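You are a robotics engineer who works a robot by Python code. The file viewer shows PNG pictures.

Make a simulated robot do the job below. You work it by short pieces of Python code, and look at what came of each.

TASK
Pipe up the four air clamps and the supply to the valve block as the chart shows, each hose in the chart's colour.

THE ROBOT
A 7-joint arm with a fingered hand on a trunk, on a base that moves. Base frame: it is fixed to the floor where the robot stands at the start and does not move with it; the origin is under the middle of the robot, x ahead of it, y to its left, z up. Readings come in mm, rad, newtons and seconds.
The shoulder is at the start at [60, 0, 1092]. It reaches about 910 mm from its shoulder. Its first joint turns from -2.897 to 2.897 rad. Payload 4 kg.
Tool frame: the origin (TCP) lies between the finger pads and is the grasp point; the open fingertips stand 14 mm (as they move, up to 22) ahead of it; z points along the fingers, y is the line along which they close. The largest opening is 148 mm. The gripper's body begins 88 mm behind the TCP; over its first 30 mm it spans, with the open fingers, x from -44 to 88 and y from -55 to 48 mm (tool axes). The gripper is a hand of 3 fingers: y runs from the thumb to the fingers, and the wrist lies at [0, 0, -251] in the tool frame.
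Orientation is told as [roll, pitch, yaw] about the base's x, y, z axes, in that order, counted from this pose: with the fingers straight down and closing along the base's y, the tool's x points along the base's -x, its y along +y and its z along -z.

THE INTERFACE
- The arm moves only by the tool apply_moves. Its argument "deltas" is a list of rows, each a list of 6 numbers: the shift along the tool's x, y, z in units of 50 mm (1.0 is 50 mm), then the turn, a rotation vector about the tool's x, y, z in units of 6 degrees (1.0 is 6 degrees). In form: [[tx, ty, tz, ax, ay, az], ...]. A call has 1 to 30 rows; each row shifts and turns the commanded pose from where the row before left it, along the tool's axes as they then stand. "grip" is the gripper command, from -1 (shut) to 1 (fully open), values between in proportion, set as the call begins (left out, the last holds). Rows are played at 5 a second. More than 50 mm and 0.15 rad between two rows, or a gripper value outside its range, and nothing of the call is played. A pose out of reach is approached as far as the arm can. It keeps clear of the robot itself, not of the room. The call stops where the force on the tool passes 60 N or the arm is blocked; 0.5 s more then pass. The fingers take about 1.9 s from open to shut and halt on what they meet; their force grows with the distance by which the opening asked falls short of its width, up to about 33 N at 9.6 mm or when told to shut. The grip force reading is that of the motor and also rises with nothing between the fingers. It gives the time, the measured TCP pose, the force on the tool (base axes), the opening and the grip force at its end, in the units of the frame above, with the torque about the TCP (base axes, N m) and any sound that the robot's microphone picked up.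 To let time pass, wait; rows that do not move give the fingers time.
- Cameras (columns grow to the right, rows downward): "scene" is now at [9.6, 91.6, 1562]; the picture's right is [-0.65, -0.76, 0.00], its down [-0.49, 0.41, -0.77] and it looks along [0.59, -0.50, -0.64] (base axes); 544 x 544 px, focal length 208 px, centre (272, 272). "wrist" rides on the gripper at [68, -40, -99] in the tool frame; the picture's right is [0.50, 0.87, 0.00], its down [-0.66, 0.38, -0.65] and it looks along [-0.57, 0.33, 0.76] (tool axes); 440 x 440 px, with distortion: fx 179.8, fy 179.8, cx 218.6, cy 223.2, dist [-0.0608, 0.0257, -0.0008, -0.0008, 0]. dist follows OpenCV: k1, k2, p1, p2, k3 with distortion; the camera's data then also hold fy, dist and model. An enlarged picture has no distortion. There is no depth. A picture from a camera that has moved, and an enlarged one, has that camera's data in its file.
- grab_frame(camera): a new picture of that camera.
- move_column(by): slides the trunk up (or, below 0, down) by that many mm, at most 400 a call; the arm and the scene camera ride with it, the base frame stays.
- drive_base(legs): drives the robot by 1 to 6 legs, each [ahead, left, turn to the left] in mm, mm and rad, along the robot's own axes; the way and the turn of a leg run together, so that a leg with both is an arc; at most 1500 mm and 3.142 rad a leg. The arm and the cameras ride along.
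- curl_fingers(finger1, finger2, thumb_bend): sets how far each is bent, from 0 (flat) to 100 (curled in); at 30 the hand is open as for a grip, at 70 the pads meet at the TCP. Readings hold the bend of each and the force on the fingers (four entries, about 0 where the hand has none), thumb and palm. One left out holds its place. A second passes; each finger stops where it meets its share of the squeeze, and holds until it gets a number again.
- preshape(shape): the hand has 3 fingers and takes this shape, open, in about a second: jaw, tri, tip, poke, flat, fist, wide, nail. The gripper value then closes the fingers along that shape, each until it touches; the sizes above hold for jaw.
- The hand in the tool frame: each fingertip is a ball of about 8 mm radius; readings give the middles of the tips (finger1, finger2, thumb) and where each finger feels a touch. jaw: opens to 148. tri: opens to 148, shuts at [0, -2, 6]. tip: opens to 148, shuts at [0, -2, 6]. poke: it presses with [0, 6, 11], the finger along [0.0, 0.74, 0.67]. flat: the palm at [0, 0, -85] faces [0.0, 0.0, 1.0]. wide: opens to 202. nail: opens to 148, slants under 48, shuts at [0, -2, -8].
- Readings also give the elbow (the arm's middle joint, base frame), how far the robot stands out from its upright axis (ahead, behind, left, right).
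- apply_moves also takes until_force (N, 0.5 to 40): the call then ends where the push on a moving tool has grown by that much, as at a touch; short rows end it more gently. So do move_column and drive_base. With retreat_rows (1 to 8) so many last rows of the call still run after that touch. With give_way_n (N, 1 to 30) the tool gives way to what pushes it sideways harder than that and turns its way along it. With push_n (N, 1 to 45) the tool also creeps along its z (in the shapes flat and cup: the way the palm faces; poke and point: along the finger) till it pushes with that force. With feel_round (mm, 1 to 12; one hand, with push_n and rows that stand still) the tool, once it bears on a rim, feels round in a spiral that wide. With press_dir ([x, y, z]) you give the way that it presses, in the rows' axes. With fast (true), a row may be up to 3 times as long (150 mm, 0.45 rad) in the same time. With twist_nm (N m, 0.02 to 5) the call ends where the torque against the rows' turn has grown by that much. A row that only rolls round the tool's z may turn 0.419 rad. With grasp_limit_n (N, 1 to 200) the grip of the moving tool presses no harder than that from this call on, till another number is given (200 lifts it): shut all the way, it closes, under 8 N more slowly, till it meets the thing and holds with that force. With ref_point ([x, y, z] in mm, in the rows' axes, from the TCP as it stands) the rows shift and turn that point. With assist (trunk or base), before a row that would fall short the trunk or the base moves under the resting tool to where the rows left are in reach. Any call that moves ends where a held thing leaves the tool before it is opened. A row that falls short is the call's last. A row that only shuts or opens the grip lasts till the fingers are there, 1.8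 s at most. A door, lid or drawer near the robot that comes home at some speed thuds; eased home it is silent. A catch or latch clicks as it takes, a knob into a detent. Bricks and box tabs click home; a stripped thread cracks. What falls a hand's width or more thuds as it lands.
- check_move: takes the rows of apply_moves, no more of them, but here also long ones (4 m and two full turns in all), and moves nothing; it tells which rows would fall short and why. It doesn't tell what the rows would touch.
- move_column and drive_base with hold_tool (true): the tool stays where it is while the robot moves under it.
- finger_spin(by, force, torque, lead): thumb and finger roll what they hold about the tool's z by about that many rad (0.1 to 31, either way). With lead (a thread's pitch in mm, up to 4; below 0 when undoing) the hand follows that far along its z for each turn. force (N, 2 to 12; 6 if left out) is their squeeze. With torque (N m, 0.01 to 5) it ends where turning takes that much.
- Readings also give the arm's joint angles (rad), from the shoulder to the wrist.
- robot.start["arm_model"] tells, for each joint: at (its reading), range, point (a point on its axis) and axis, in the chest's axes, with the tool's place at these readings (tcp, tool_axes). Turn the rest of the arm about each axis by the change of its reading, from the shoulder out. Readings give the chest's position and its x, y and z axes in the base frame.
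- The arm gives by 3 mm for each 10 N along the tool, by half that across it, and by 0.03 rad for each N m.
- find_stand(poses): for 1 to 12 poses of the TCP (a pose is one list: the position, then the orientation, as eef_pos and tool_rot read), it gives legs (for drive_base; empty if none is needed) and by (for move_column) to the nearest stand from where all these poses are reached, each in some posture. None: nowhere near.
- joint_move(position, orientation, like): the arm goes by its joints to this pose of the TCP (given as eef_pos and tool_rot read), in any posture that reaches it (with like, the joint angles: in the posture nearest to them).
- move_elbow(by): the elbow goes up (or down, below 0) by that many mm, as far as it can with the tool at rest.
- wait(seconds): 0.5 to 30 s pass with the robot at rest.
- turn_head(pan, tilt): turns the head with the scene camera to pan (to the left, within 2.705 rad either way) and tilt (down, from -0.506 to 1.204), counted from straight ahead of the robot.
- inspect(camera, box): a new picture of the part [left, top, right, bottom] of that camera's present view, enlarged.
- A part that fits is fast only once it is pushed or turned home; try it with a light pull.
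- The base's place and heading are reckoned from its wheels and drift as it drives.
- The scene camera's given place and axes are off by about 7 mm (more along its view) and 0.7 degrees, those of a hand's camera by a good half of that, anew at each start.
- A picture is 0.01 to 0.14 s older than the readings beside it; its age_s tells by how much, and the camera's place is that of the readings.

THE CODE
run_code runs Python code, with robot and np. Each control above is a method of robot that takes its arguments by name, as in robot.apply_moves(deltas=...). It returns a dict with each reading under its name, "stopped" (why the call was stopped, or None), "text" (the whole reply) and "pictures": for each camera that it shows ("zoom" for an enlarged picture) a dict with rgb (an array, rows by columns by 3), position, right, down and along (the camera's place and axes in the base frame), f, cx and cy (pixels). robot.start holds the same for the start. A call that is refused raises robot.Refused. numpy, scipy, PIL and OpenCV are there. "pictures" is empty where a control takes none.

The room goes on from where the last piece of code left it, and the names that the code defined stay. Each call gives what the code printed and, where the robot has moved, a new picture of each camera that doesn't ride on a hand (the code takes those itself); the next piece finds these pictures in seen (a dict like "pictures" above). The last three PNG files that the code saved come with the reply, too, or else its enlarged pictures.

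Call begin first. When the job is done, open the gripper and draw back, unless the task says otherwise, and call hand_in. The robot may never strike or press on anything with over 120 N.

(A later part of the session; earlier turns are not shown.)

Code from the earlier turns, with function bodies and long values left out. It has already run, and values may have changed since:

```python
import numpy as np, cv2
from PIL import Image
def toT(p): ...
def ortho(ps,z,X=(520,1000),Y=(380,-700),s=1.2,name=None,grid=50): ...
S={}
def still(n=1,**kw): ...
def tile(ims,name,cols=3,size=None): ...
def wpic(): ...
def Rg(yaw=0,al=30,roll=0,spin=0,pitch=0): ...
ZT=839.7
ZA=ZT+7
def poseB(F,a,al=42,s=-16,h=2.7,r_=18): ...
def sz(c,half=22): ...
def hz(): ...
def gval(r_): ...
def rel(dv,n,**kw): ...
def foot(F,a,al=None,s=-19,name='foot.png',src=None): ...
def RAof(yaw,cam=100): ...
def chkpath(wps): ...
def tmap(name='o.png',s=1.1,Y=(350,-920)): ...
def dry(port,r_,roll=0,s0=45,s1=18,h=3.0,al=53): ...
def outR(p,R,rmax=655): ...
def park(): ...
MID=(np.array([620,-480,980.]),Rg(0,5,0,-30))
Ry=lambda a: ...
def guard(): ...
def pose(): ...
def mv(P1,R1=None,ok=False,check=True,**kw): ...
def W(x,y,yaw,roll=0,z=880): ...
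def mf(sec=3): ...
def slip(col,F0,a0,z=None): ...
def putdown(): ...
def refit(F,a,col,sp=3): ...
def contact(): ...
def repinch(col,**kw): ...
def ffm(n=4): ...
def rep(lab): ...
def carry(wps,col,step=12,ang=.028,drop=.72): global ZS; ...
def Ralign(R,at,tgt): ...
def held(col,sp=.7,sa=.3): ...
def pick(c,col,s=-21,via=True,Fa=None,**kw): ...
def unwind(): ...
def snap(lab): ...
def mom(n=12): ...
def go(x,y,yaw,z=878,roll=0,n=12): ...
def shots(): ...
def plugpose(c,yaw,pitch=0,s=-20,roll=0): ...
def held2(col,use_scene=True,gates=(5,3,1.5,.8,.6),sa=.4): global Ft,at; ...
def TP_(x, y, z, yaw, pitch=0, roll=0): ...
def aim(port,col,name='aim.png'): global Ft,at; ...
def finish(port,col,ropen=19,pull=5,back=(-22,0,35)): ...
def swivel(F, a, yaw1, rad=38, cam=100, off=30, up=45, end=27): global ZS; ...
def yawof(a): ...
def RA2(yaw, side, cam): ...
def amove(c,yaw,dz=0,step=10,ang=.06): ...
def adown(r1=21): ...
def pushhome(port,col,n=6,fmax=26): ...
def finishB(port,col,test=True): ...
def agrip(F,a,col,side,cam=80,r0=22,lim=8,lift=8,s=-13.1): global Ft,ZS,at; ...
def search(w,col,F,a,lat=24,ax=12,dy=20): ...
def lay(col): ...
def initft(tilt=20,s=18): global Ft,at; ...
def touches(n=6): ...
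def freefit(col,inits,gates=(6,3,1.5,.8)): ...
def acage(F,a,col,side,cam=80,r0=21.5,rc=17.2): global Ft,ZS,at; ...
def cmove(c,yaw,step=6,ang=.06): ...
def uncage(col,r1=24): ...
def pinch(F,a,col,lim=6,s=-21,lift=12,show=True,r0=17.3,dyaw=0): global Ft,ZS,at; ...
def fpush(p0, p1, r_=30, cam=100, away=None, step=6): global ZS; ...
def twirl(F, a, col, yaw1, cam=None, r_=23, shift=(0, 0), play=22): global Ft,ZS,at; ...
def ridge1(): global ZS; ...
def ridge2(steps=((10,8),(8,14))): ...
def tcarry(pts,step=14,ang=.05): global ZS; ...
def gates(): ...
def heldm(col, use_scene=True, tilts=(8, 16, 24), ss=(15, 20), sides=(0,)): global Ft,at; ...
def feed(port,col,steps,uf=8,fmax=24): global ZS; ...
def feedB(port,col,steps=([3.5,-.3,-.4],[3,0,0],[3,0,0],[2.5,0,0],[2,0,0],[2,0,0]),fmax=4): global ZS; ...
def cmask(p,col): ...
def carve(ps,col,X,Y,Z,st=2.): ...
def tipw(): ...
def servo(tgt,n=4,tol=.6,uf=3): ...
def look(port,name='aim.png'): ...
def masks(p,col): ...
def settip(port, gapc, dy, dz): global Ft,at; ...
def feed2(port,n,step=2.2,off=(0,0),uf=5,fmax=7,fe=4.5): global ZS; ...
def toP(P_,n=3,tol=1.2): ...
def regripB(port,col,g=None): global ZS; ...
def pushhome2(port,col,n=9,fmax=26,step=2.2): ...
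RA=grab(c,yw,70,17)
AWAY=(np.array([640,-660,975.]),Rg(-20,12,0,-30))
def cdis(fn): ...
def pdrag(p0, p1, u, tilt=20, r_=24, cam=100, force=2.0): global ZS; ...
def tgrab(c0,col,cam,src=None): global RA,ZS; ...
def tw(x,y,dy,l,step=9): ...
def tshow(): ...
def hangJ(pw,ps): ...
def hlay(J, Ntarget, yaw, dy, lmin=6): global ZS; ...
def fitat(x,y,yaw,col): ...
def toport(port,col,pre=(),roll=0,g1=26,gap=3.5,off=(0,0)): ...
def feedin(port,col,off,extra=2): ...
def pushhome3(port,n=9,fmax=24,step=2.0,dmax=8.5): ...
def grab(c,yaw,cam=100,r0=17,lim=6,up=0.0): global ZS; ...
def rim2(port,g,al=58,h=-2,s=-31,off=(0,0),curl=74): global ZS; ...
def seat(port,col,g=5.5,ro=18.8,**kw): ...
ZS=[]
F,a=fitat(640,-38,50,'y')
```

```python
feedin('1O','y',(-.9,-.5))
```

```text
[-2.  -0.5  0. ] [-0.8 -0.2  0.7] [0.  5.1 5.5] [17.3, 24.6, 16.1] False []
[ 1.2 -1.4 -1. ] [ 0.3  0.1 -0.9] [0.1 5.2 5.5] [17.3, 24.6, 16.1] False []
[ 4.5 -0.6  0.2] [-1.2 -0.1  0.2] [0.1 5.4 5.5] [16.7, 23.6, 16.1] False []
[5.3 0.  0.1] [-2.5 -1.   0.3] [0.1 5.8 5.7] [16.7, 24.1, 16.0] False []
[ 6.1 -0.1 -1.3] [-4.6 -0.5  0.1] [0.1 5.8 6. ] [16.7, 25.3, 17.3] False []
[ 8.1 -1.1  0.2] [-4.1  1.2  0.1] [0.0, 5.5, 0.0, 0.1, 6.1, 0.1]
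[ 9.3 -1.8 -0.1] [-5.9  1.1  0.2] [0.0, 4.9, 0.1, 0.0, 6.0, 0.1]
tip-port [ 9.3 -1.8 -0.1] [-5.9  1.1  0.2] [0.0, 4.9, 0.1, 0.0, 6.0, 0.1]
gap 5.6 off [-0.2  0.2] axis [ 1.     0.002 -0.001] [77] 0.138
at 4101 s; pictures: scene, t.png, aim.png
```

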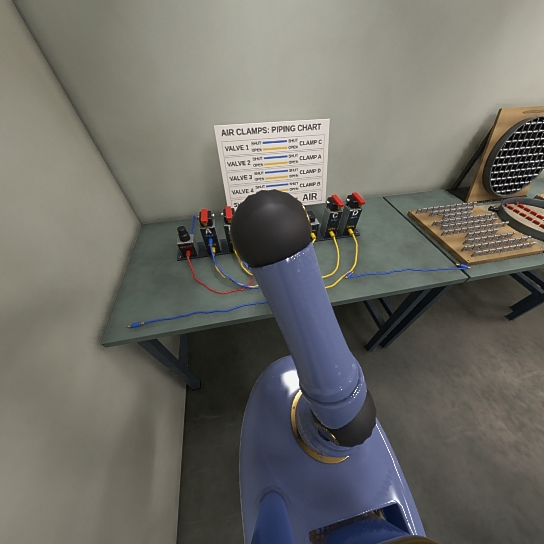

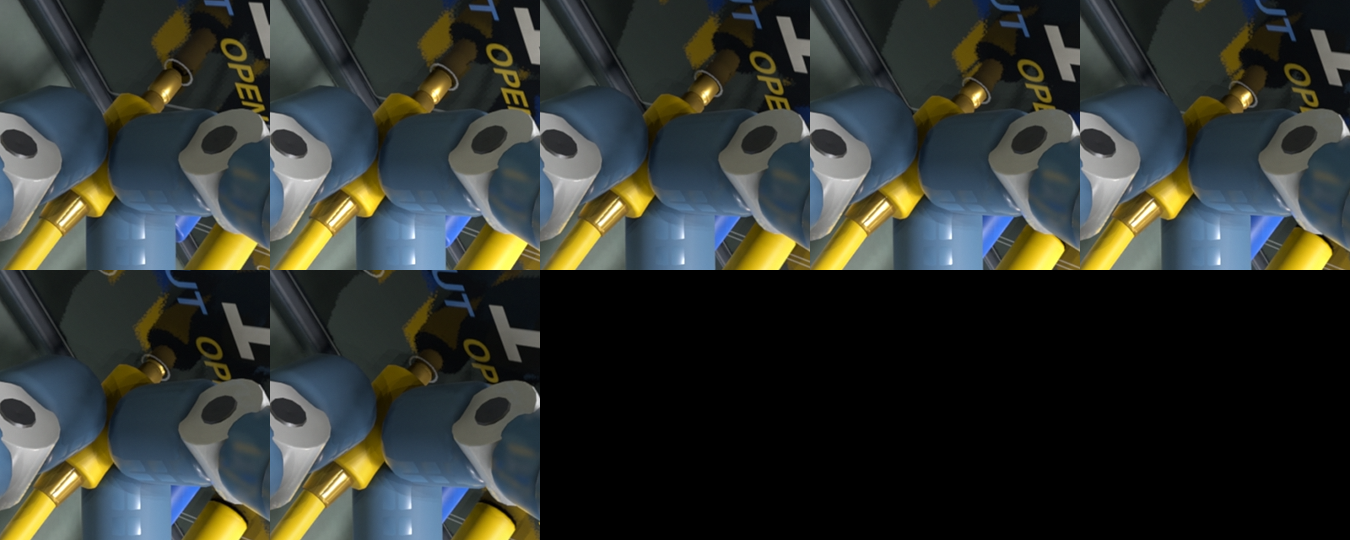

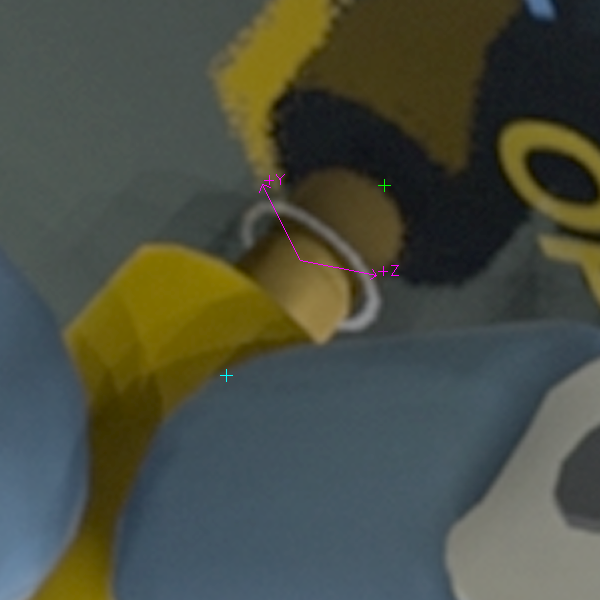

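```python
seat('1O','y',5.3,ro=18,al=52)
```

```text
to rim [ 0.3  0.3 -0.6] [ 0.6 -0.2  4.6] [0.0, 0.0, 0.0, 0.0, 0.1, 0.0] False
[0.1, 11.4, 0.0, 0.0, 15.1, 0.0] [65.0, 67.0, 70.0] [[-20.5, 1.7, 15.3], [-31.9, -12.5, 0.0], [-32.8, 5.8, 1.1]] [-6.2  3.4  0.5]
[ 0.3 -0.1  0.2] [-10.7   3.6   0.4] [0.0, 12.1, 0.1, 0.0, 16.3, 0.0] []
[ 0.3  0.3 -0.2] [-11.2   1.5   0.9] [0.0, 12.9, 0.0, 0.0, 16.3, 0.0] []
[1.4 1.3 1.1] [-16.    3.1  -1. ] [0.1, 13.7, 0.0, 0.1, 18.2, 0.0] []
[2.6 0.7 0.7] [-18.9   1.6   1.1] [0.0, 14.5, 0.1, 0.1, 18.2, 0.0] []
[5.5 2.6 0.5] [-16.8   1.6   0.3] [0.0, 14.8, 0.1, 0.0, 16.7, 0.1] []
[ 8.   2.  -0.4] [-16.1   2.2  -0.2] [0.0, 15.1, 0.1, 0.0, 16.1, 0.0] ['heard: snap']
snap True
STOP stopped in row 3: the force on the tool changed by as much as was asked; the commanded pose now lies on the row's line, as far along as the tool got
pull [(-0.4, -2.9), (-1.2, -1.8), (-1.0, 0.6), (-3.7, 1.7)] [2.8, 2.3, 0.0, 0.0, 1.8, 0.0]
gap 0.1 off [1. 0.] axis [ 1.    -0.021 -0.014] [126] 0.099
back None [-0.2  0.4 -0.7]
gap 0.09185834381833047
at 4129 s; pictures: scene, t.png, aim.png
```

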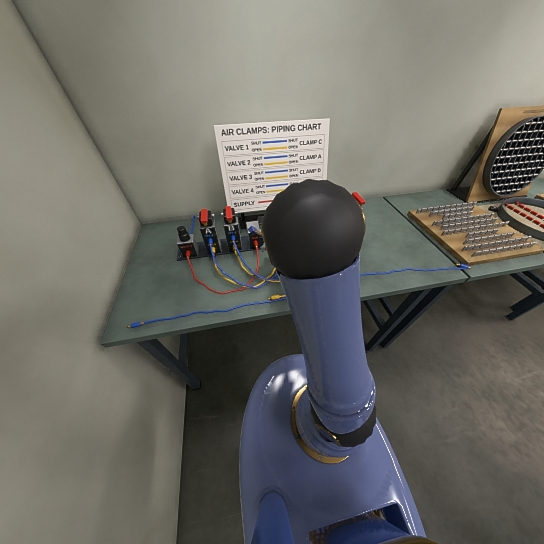

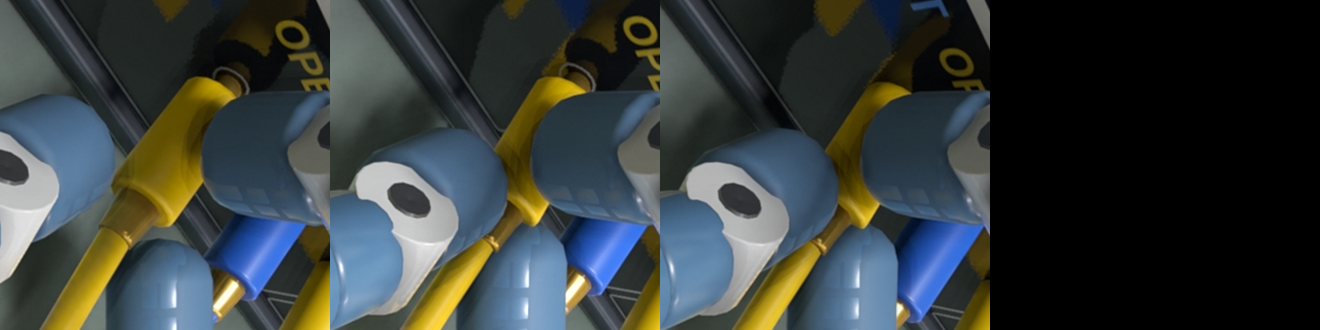

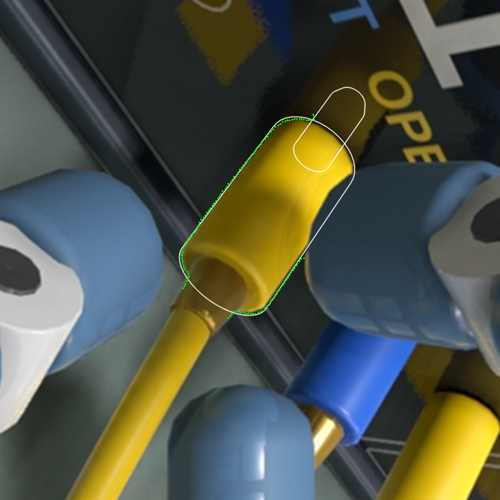

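```python
unwind();mv(*AWAY);zs=tmap(Y=(350,-1000),s=1.0)
z2=sz(np.array([620,-230,ZA]),34);ortho([z2],ZT+3,(540,720),(-80,-400),3.4,'t.png');
```

```text
at 4137 s; pictures: scene, o.png, t.png
```

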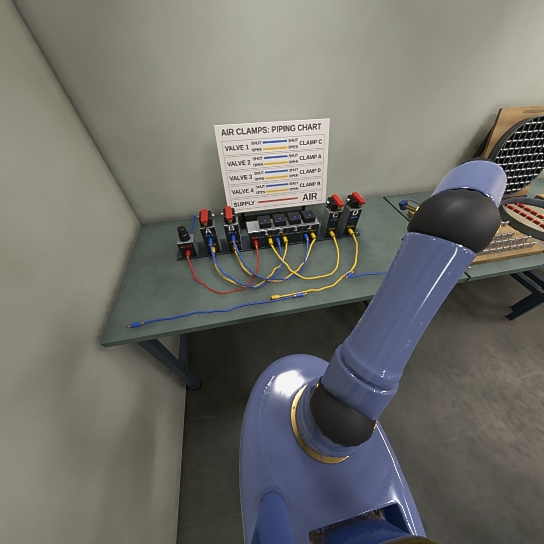

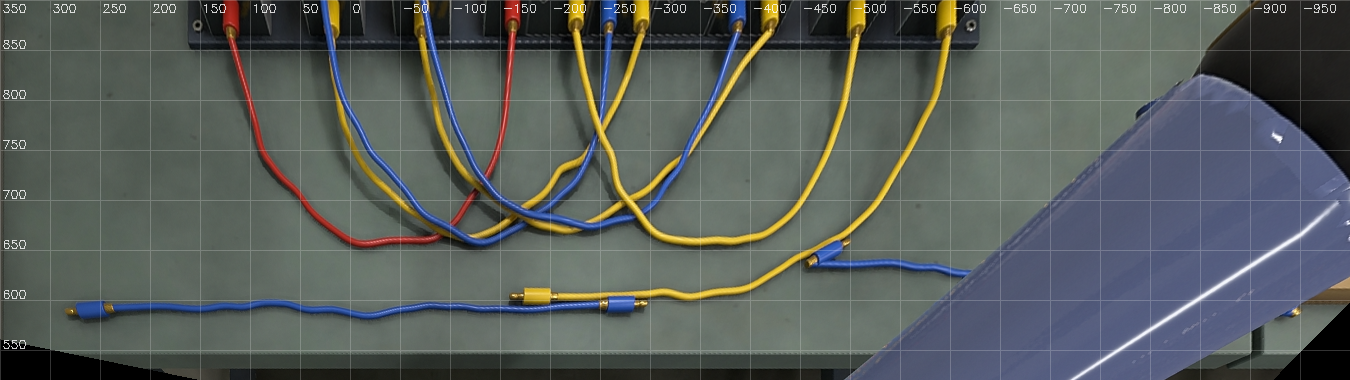

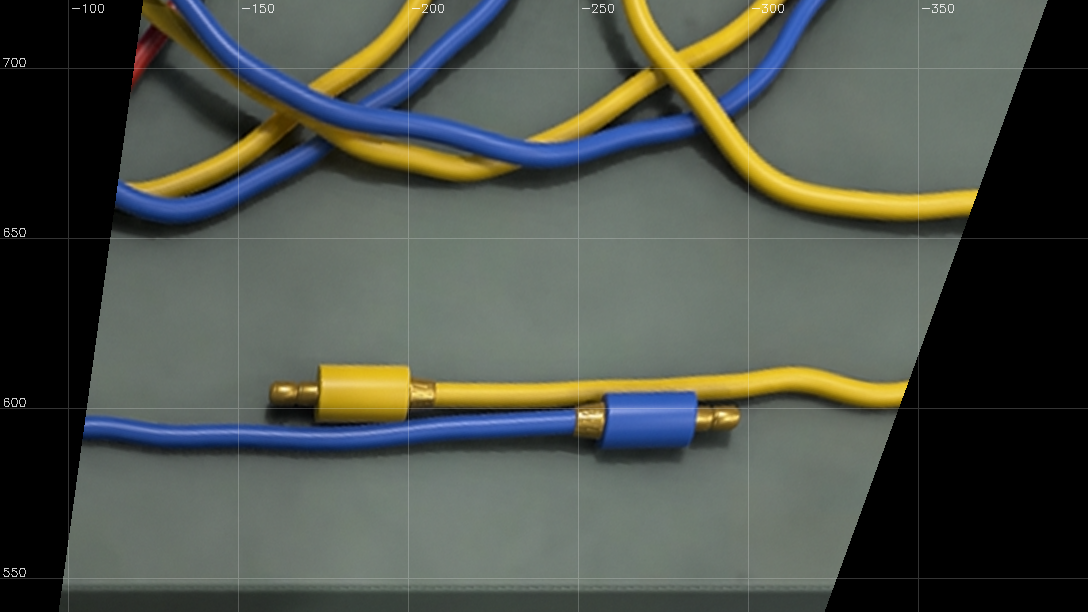

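```python
mv(*MID)
fpush((580,-340),(617,-340),r_=8.6,cam=100)
P,R=pose();mv([P[0],P[1]-40,940]);mv(*AWAY)
z2=sz(np.array([620,-230,ZA]),34);ortho([z2],ZT+3,(540,720),(-80,-400),3.4,'o.png');
```

```text
down [-1.9 -0.7  1.7] None [0.6 0.  0.4]
at 4155 s; pictures: scene, t.png, o.png
```

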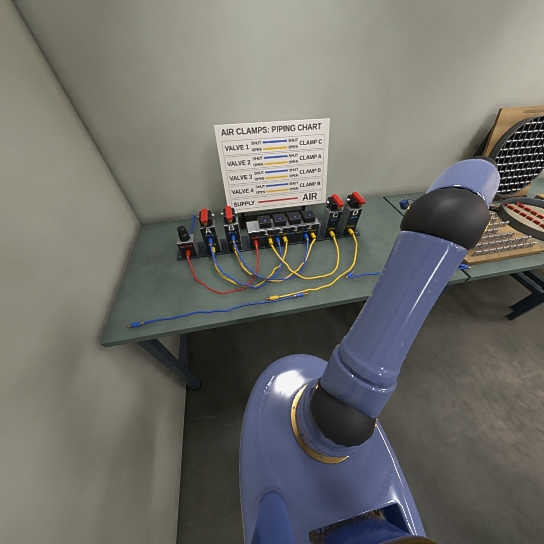

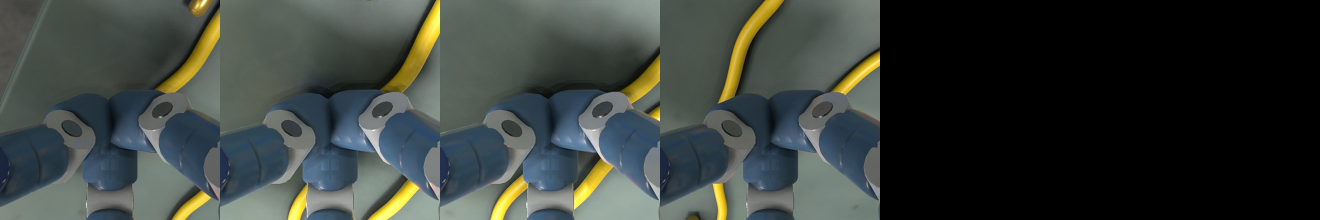

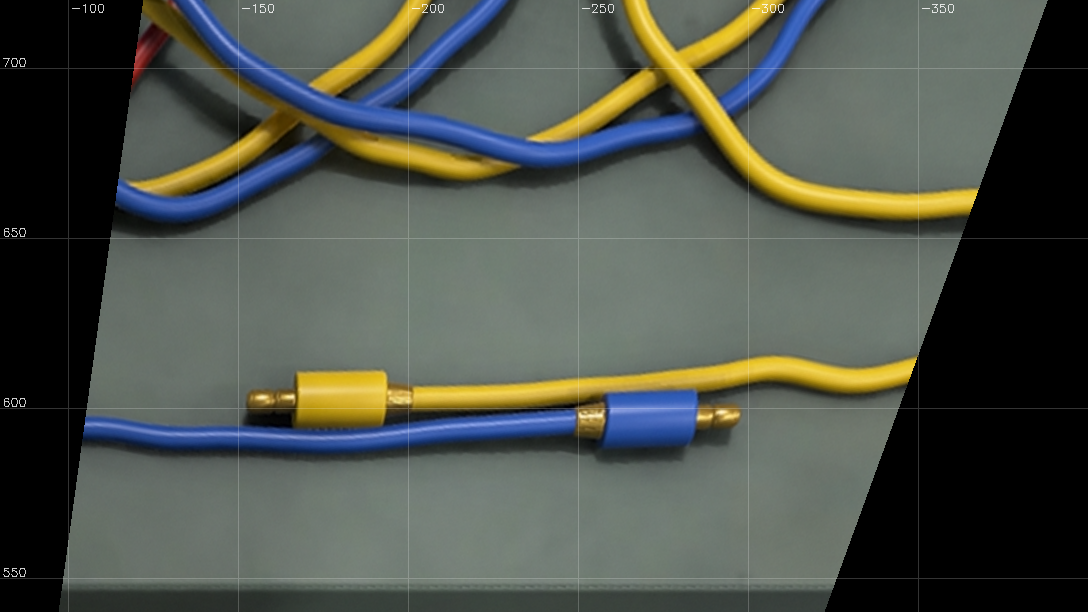

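```python
c=tgrab((611,-325),'y',80,src=z2)
tw(c[0]+2,c[1],0,8,5);tw(636,-305,3,12,6);tw(655,-275,9,14,6)
ZS.append(wpic());tshow();Image.fromarray(wpic()['rgb']).resize((660,660)).save('o.png')
```

```text
hose [ 608.6 -324.7] 81.8
down [0.3 1.  1.2] [[13.3, 7.3, 14.7], None, [0.1, -17.9, 15.0]] [-0.  -0.4  2.6]
[69.0, 69.0, 70.0] [3.4, 2.5, 0.0, 0.1, 0.0, 0.0] [0.4 1.3 8.2] [0.6 1.3 2. ]
[ 610.6 -324.7    0.     8. ] [ 0.8 -0.1  0.3] 6.3
[ 636 -305    3   12] [-0.2 -0.2  0.1] 5.8
[ 655 -275    9   14] [-0.4  0.5  0.9] 6.3
at 4169 s; pictures: scene, t.png, o.png
```

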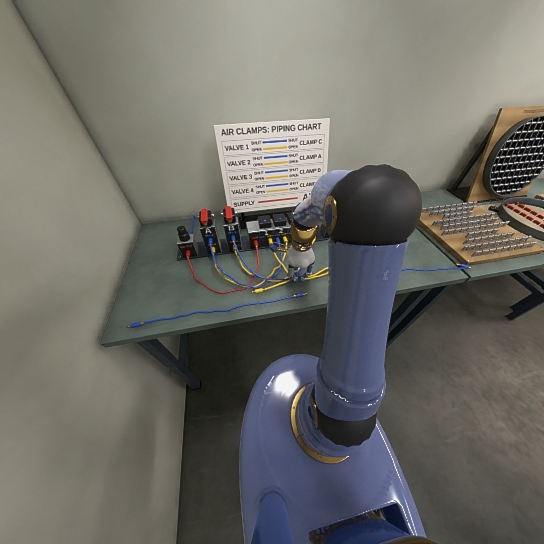

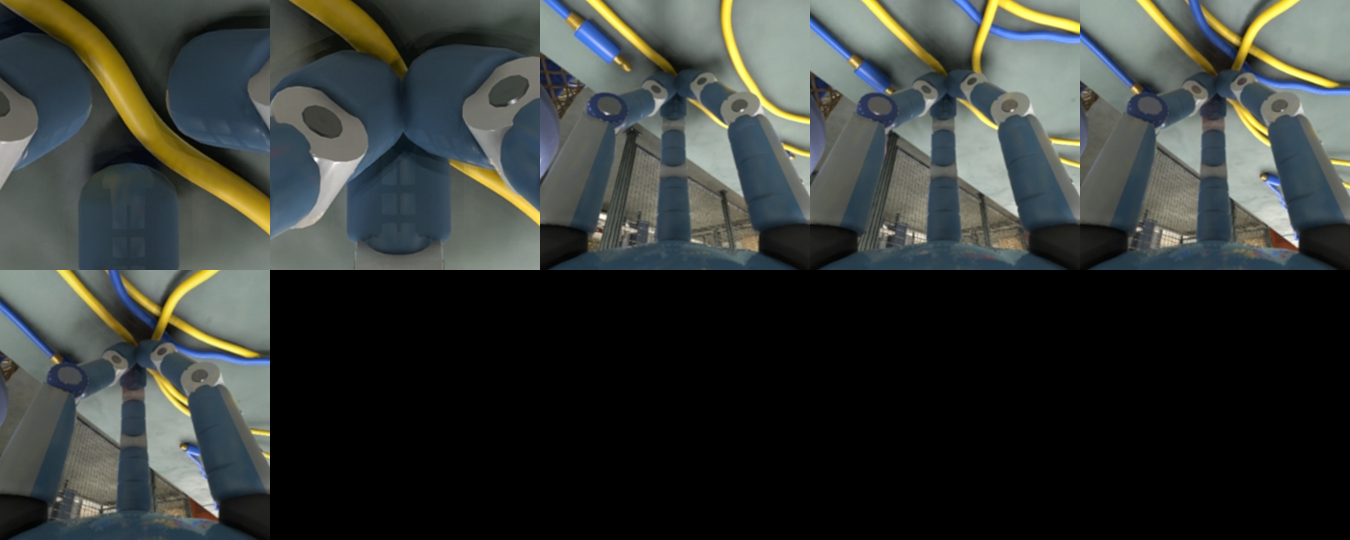

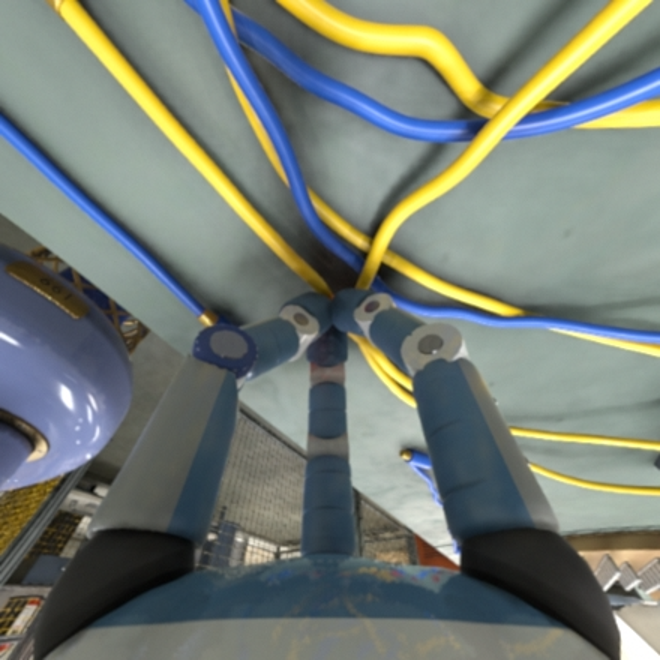

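```python
tw(653,-274,9,6,4);still(1,grip=gval(14),grasp_limit_n=200);still(1);rel([0,0,50],5)
P,R=pose();mv([P[0],P[1]-40,945]);mv(*AWAY);zs=tmap(Y=(350,-1000),s=1.0)
z2=sz(np.array([620,-200,ZA]),34);ortho([z2],ZT+3,(540,720),(-50,-370),3.4,'t.png');
```

```text
[ 653 -274    9    6] [1.3 0.1 0.5] 5.5
at 4177 s; pictures: scene, o.png, t.png
```

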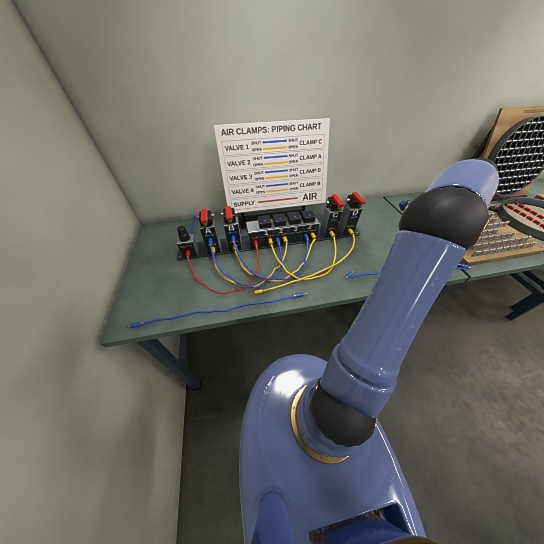

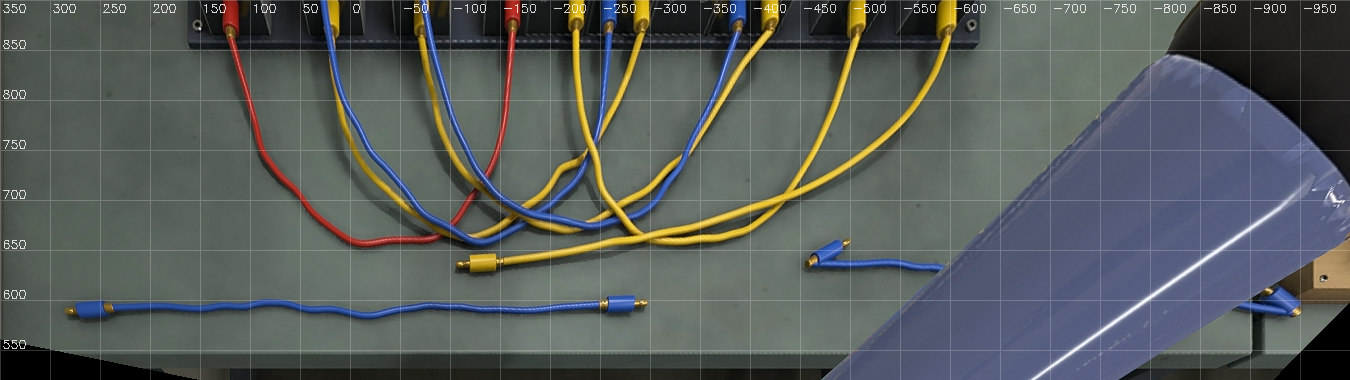

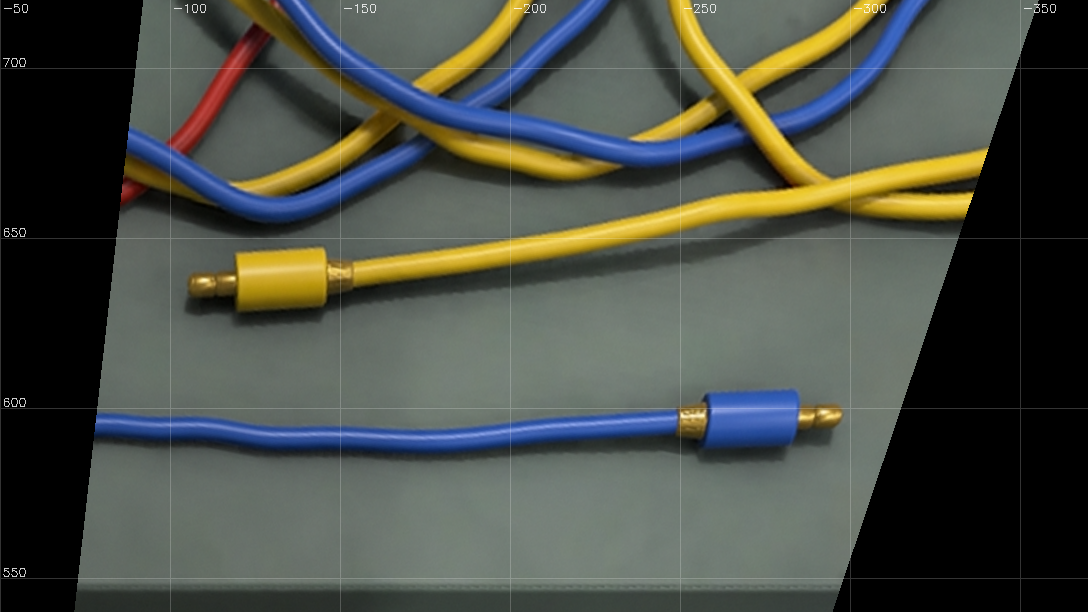

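```python
mv(*MID)
c=tgrab((646,-199),'y',80,src=z2)
tw(c[0],c[1],0,17,4);tw(c[0]-13,c[1]-2,2,17,4);tw(c[0]-25,c[1]-5,5,16,4);ZS[-1]=wpic();tw(c[0]-25,c[1]-5,5,4,4)
still(1,grip=gval(14),grasp_limit_n=200);still(1);rel([0,0,50],5);tshow()
P,R=pose();mv([P[0],P[1]-40,945]);mv(*AWAY)
z2=sz(np.array([620,-170,ZA]),28);ortho([z2],ZT+3,(560,700),(-60,-300),3.6,'o.png');
```

```text
hose [ 645.3 -198.8] 100.5
down [2.1 1.4 4.3] None [-1.5 -2.1  3.8]
[70.0, 70.0, 70.0] [0.0, 0.1, 0.0, 0.0, 0.0, 0.1] [-1.4 -3.4  5.4] [ 1.7 -0.1  4.9]
[ 645.3 -198.8    0.    17. ] [0.2 0.5 0.8] 5.8
[ 632.3 -200.8    2.    17. ] [-0.8 -0.5 -1.2] 6.2
[ 620.3 -203.8    5.    16. ] [ 0.4  0.3 -0.6] 6.1
[ 620.3 -203.8    5.     4. ] [-1.2  0.  -0.4] 6.7
at 4204 s; pictures: scene, t.png, o.png
```

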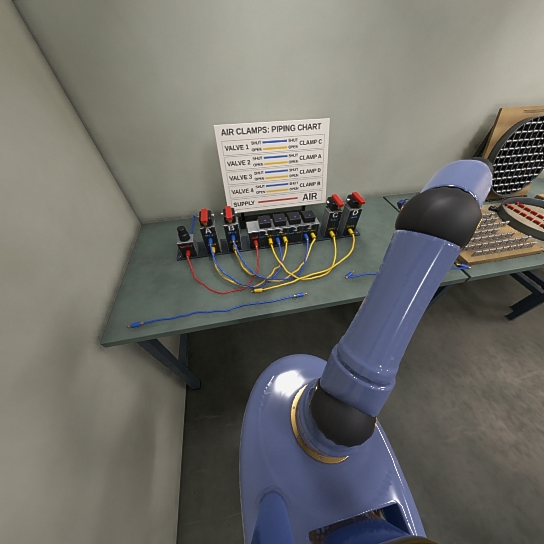

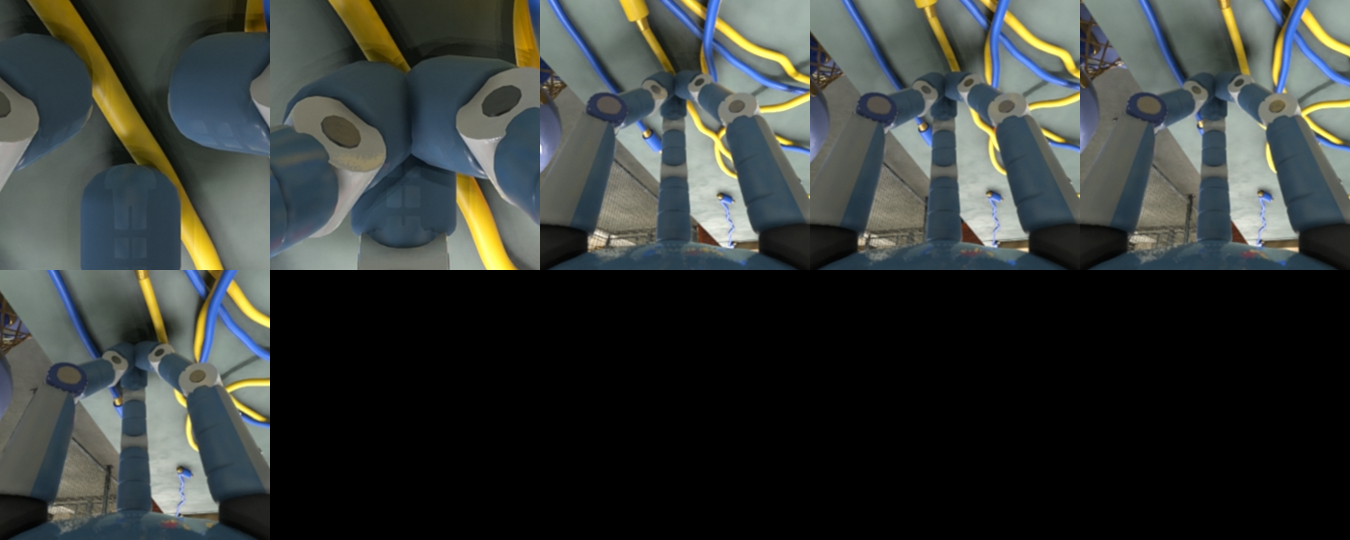

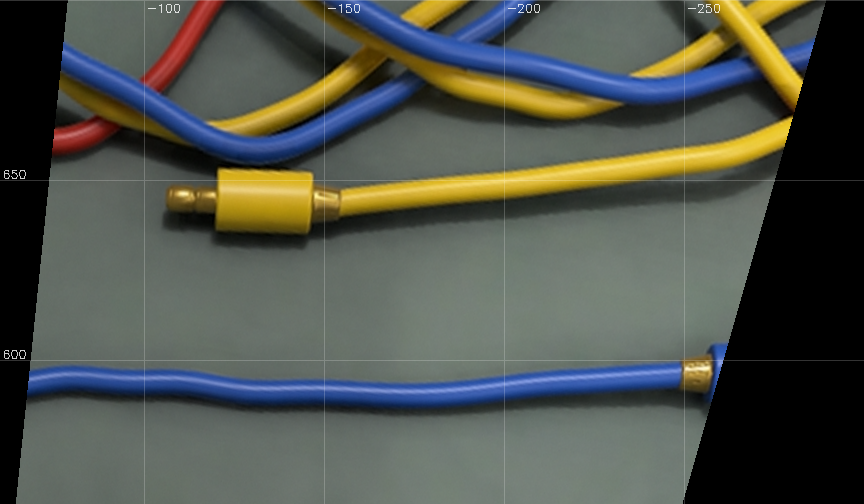

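```python
def hose_h(c,col,p,h,rad=14):
    s=3.;X=(c[0]-rad,c[0]+rad);Y=(c[1]+rad,c[1]-rad)
    o=ortho(p,ZT+h,X,Y,s,grid=0).astype(np.float32);R_,G_,B_=o[...,0],o[...,1],o[...,2];V=o.max(2)+8
    m={'y':((R_-B_)/V>0.5)&((R_-G_)/V<0.35),'b':((B_-G_)/V>0.3)&(B_>R_)}[col]&(V>40)
    n,lab=cv2.connectedComponents(m.astype(np.uint8));best=None
    for i in range(1,n):
        rr,cc=np.nonzero(lab==i)
        if len(rr)<250:continue
        pts=np.c_[X[1]-rr/s,Y[0]-cc/s];dd=np.linalg.norm(pts-c[:2],axis=1).min()
        if best is None or dd<best[0]:best=(dd,pts)
    if best is None: return None
    pts=best[1];m_=pts.mean(0);d=np.linalg.eigh(np.cov(pts.T))[1][:,1];return m_+d*((c[:2]-m_)@d),d
def tgrab(c0,col,cam,src=None,h0=3):
    global RA,ZS
    c0=np.array(c0,float);src=src or sz(np.r_[c0,ZT],22);c,d=hose_h(c0,col,src,h0,12);yw=np.degrees(np.arctan2(d[1],d[0]))%180
    RA=RAof(yw,cam);still(1,grip=gval(26),grasp_limit_n=200);mv([c[0],c[1],935],outR(c,RA,670));mv([c[0],c[1],ZT+48],RA);still(1);w=hz();res=[]
    for h in (3,5,7,9,11,13,16,20):
        a_=hose_h(c,col,src,h,12);b_=hose_h(c,col,w,h,12)
        if a_ and b_: res.append((abs(np.cross(a_[1],b_[0]-a_[0])) if False else abs(a_[1][0]*(b_[0]-a_[0])[1]-a_[1][1]*(b_[0]-a_[0])[0]),h,(a_[0]+b_[0])/2))
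    print([(h,round(float(e),1)) for e,h,_ in res]);e,h,c=min(res,key=lambda x:x[0]);print('hose',c.round(1),round(yw,1),'height',h)
    RA=grab(c,yw,cam,17.5);return c
mv(*MID)
c=tgrab((645,-199),'y',100,src=z2,h0=8)
tw(c[0],c[1],0,17,4);ZS[-1]=wpic();tshow()
```

```text
[(3, 1.4), (5, 0.6), (7, 0.2), (9, 1.0), (11, 1.9), (13, 2.7), (16, 4.0), (20, 5.4)]
hose [ 645.8 -198.9] 96.5 height 7
down [ 0.2 -0.3 -1. ] [[13.0, 7.6, 14.9], [-13.7, 6.8, 14.3], [-0.7, -18.8, 14.2]] [-0.1 -0.2  2.6]
[68.0, 68.0, 69.0] [0.2, 0.2, 0.0, 0.0, 5.2, 0.0] [-1.1  1.1  4.9] [-1.2  1.1  0.2]
[ 645.8 -198.9    0.    17. ] [0.2 0.1 0.2] 5.7
at 4220 s; pictures: scene, t.png
```

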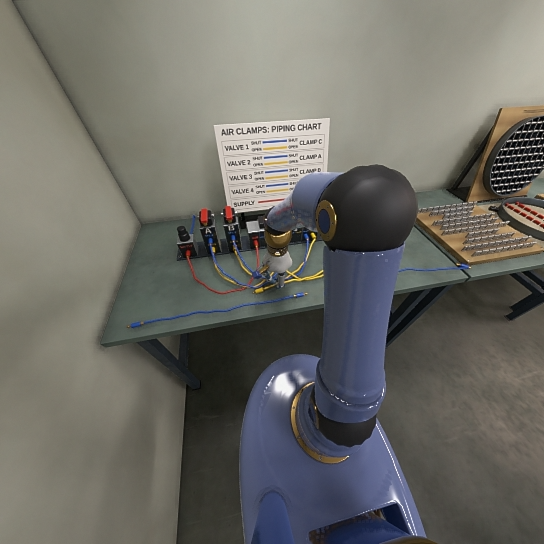

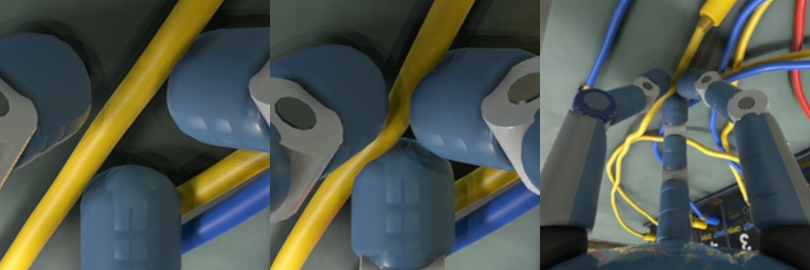

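```python
ZS=[]
tw(c[0]-14,c[1]-2,2,16,4);tw(c[0]-28,c[1]-5,5,15,4)
tile([z_['rgb'] for z_ in ZS],'t.png',2,440)
z2=sz(np.array([620,-150,ZA]),22);ortho([z2],ZT+7,(570,690),(-70,-240),4,'o.png');
```

```text
[ 631.8 -200.9    2.    16. ] [ 0.  -0.1  0.6] 5.7
[ 617.8 -203.9    5.    15. ] [ 0.   0.4 -0.2] 5.5
at 4222 s; pictures: scene, t.png, o.png
```

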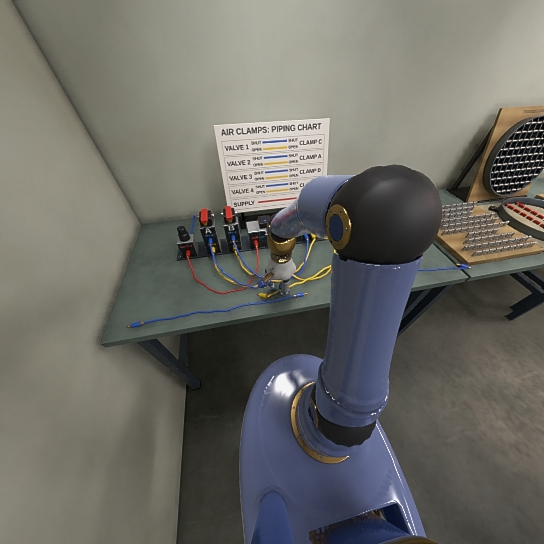

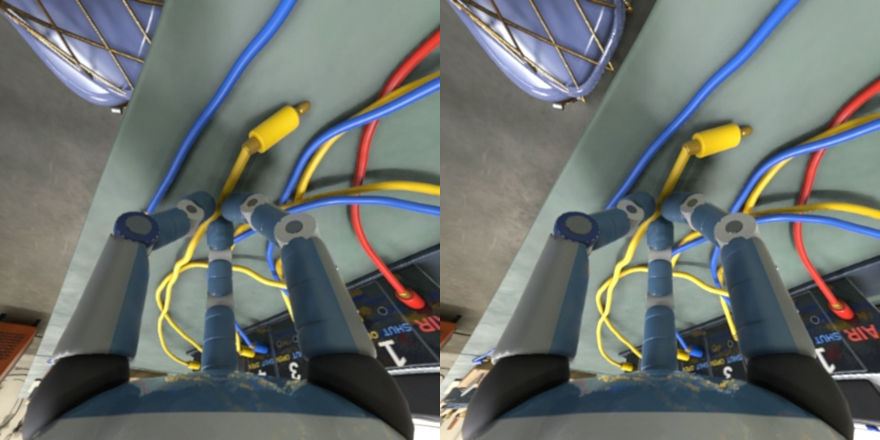

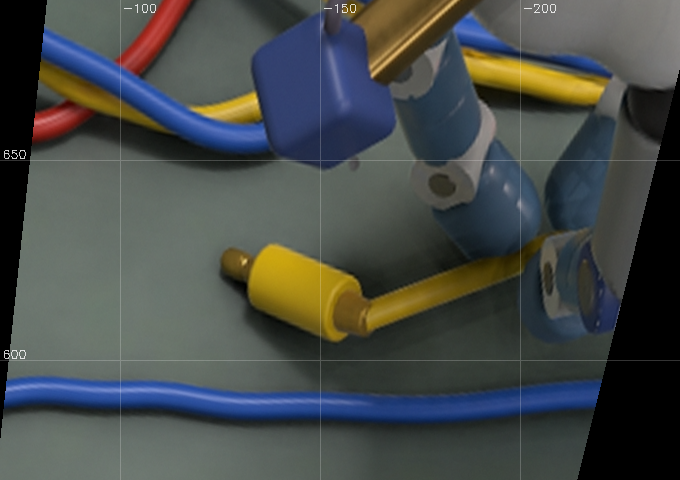

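```python
tw(c[0]-25,c[1]-8,3,2,3)
still(1,grip=gval(14),grasp_limit_n=200);still(1);rel([0,0,50],5)
P,R=pose();mv([P[0],P[1]-40,945]);mv(*AWAY)
z2=sz(np.array([620,-170,ZA]),28);ortho([z2],ZT+5,(560,700),(-60,-300),3.6,'o.png');
```

```text
[ 620.8 -206.9    3.     2. ] [0.8 0.4 0.4] 5.6
at 4230 s; pictures: scene, o.png
```

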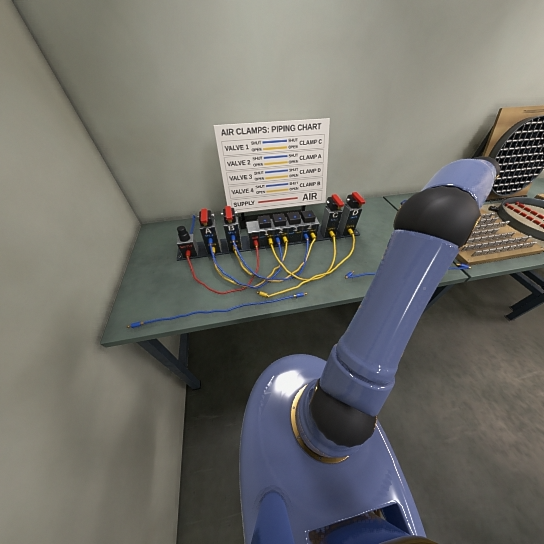

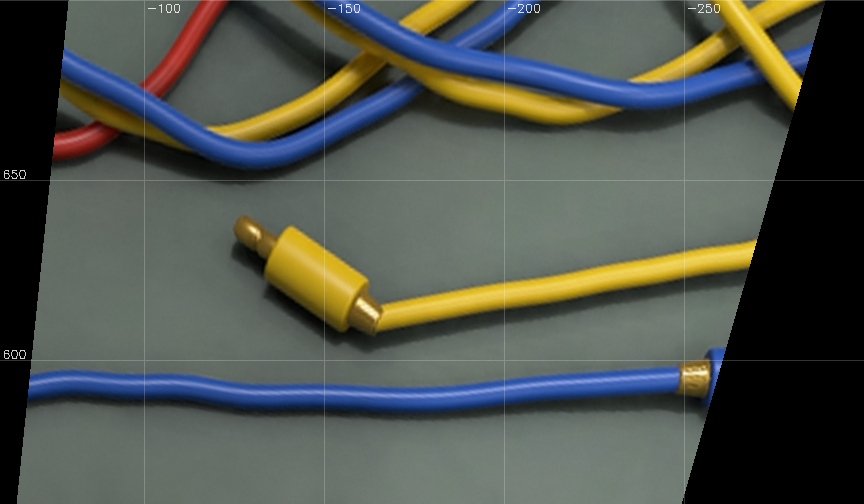

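```python
F,a=fitat(628,-137,57,'y');AL=42
o=foot(F,a,s=-21)
still(1,grip=gval(20.5),grasp_limit_n=200);mv(*MID)
mv([735,-229,955],Rg(0,15,0,-30));mv([740,-229,945],Rg(0,52,0,-30),ang=.06);print(S['joint angles'])
P_,R_=poseB(F,a,AL,s=-21,h=2,r_=17.3)
t=chkpath([(np.array([690,-180,935.]),Rg(30,48,0,-30)),(P_+[0,0,75],R_),(P_,R_),W(622,-160,52,z=897),W(660,-215,32,z=912),W(708,-275,12,z=917),W(765,-325,-5,z=912),W(815,-338,0,-9,z=896)]);print(t)
if t.startswith('every'):
    mv([690,-180,935],Rg(30,48,0,-30));print(S['joint angles'])
    pick(None,'y',via=False,Fa=(F,a),lift=12,lim=6,repress=True);print(toT(S['elbow']).round(0),S['fingertips'])
```

```text
[ 629.1 -136.9  846.7] 55.1 [197] 0.096
[-0.052, 0.068, -0.047, 2.391, 0.028, -0.223, 1.028]
every row is in reach
[0.213, 0.031, 0.063, 2.414, -1.548, -0.482, 2.094]
refit [-1.3 -0.5 -0. ] [ 0.574  0.819 -0.002] [171] 0.138
down [1.  0.3 1.2] eased 7 [0.8 0.  1.4] [0.1, 0.1, 0.1, 0.0, 0.0, 0.0]
closed [0.0, 1.9, 0.0, 0.0, 1.9, 0.0] [[-7.7, -0.7, 17.5], [-18.9, -12.7, 5.3], [-20.2, 13.0, 5.4]] [-0.5 -0.3 -0.5]
held [0.3, 4.0, 0.0, 0.0, 4.4, 0.0] [72.0, 68.0, 65.0] [None, [-9.8, 0.9, 5.6], [-3.2, -9.9, 5.4]]
[ 3.3  3.6 21.1] [0.641 0.368 0.673] [0.374, 0.164, 0.161, 2.463, -1.833, -0.677, 1.888]
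[ 336. -258. 1318.] [[5.1, 3.0, 1.5], [-10.5, 6.6, 5.5], [-0.3, -14.7, 5.4]]
at 4259 s; pictures: scene, foot.png, t.png
```

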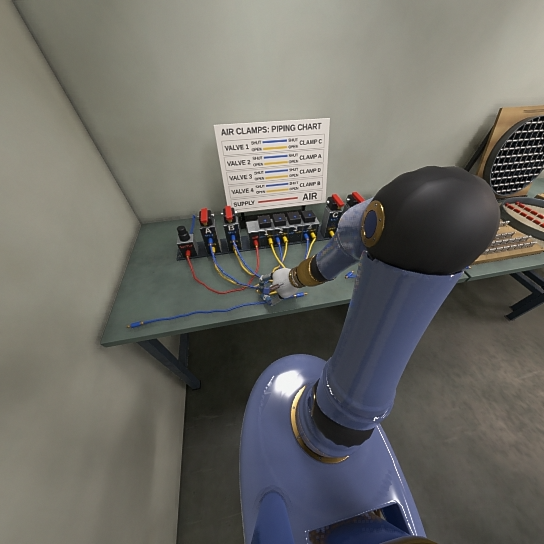

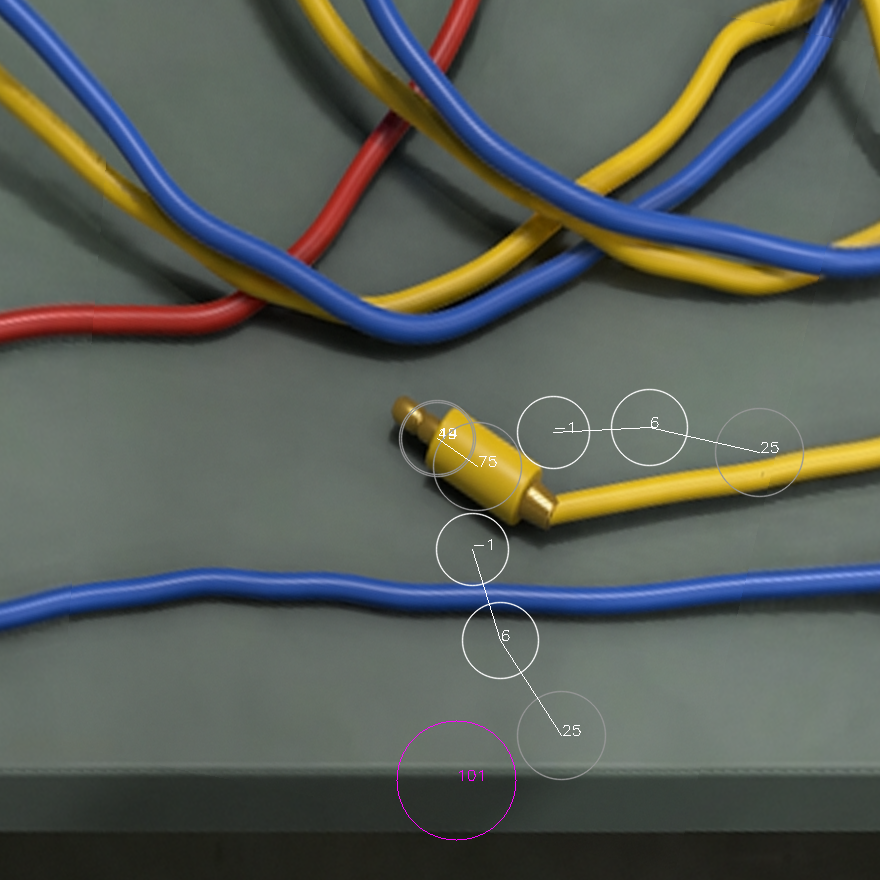

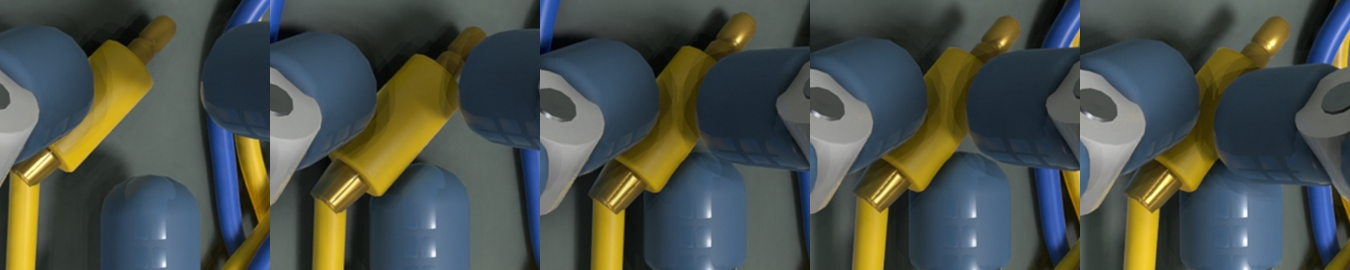

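```python
carry([plugpose((624,-164,882),50),plugpose((660,-215,895),32),plugpose((708,-275,900),11),plugpose((762,-323,899),-3)],'y',step=7,ang=.03,drop=.6)
print(S['touch'],toT(S['elbow']).round(0));Image.fromarray(wpic()['rgb']).resize((660,660)).save('o.png')
```

```text
[ 625. -163.  893.] 4.15 0.1 [72.0, 68.0, 65.0] [0.375, 0.072, 0.15, 2.475, -1.834, -0.656, 1.983]
[ 661. -211.  908.] 4.55 0.0 [72.0, 68.0, 65.0] [0.38, 0.044, 0.126, 2.44, -1.758, -0.513, 2.162]
STOP stopped in row 12: the held thing left the tool; the commanded pose is now the measured one
Traceback (most recent call last):
  File "code408", line 1, in <module>
    carry([plugpose((624,-164,882),50),plugpose((660,-215,895),32),plugpose((708,-275,900),11),plugpose((762,-323,899),-3)],'y',step=7,ang=.03,drop=.6)
    ~~~~~^^^^^^^^^^^^^^^^^^^^^^^^^^^^^^^^^^^^^^^^^^^^^^^^^^^^^^^^^^^^^^^^^^^^^^^^^^^^^^^^^^^^^^^^^^^^^^^^^^^^^^^^^^^^^^^^^^^^^^^^^^^^^^^^^^^^^^^^^^^^^^
  File "code138", line 29, in carry
    mv(P1,R1,step=step,ang=ang);f1=ffm(1);print(pose()[0].round(0),f1,S['finger forces'][0],S['bend'],S['joint angles']);ZS.append(hz())
    ~~^^^^^^^^^^^^^^^^^^^^^^^^^
  File "code121", line 9, in mv
    if r['stopped'] and not own and (not ok or 'force' in r['stopped']): raise Lost(r['stopped'])
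                                                                         ^^^^^^^^^^^^^^^^^^^^^^^^
Lost: stopped in row 12: the held thing left the tool; the commanded pose is now the measured one
at 4267 s; pictures: scene, t.png
```

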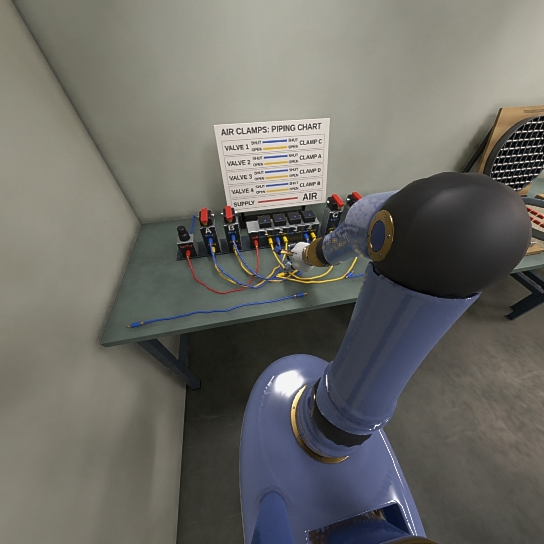

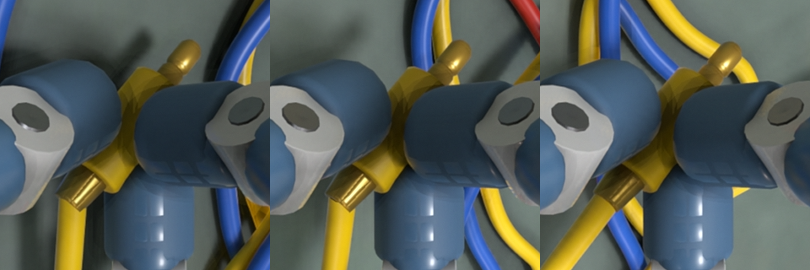

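```python
still(1,grip=gval(19),grasp_limit_n=200);rel([-10,0,50],5);unwind();mv(*AWAY);zs=tmap(Y=(350,-1000),s=1.0)
z2=sz(np.array([660,-260,ZA]),34);ortho([z2],ZT+7,(570,780),(-120,-420),3.4,'t.png');
```

```text
jm [0.54 0.03 0.06 1.78 0.09 1.18 0.54] [0.794, 0.024, 0.323, 1.787, 0.077, 1.173, 0.55] None
at 4278 s; pictures: scene, o.png, t.png
```

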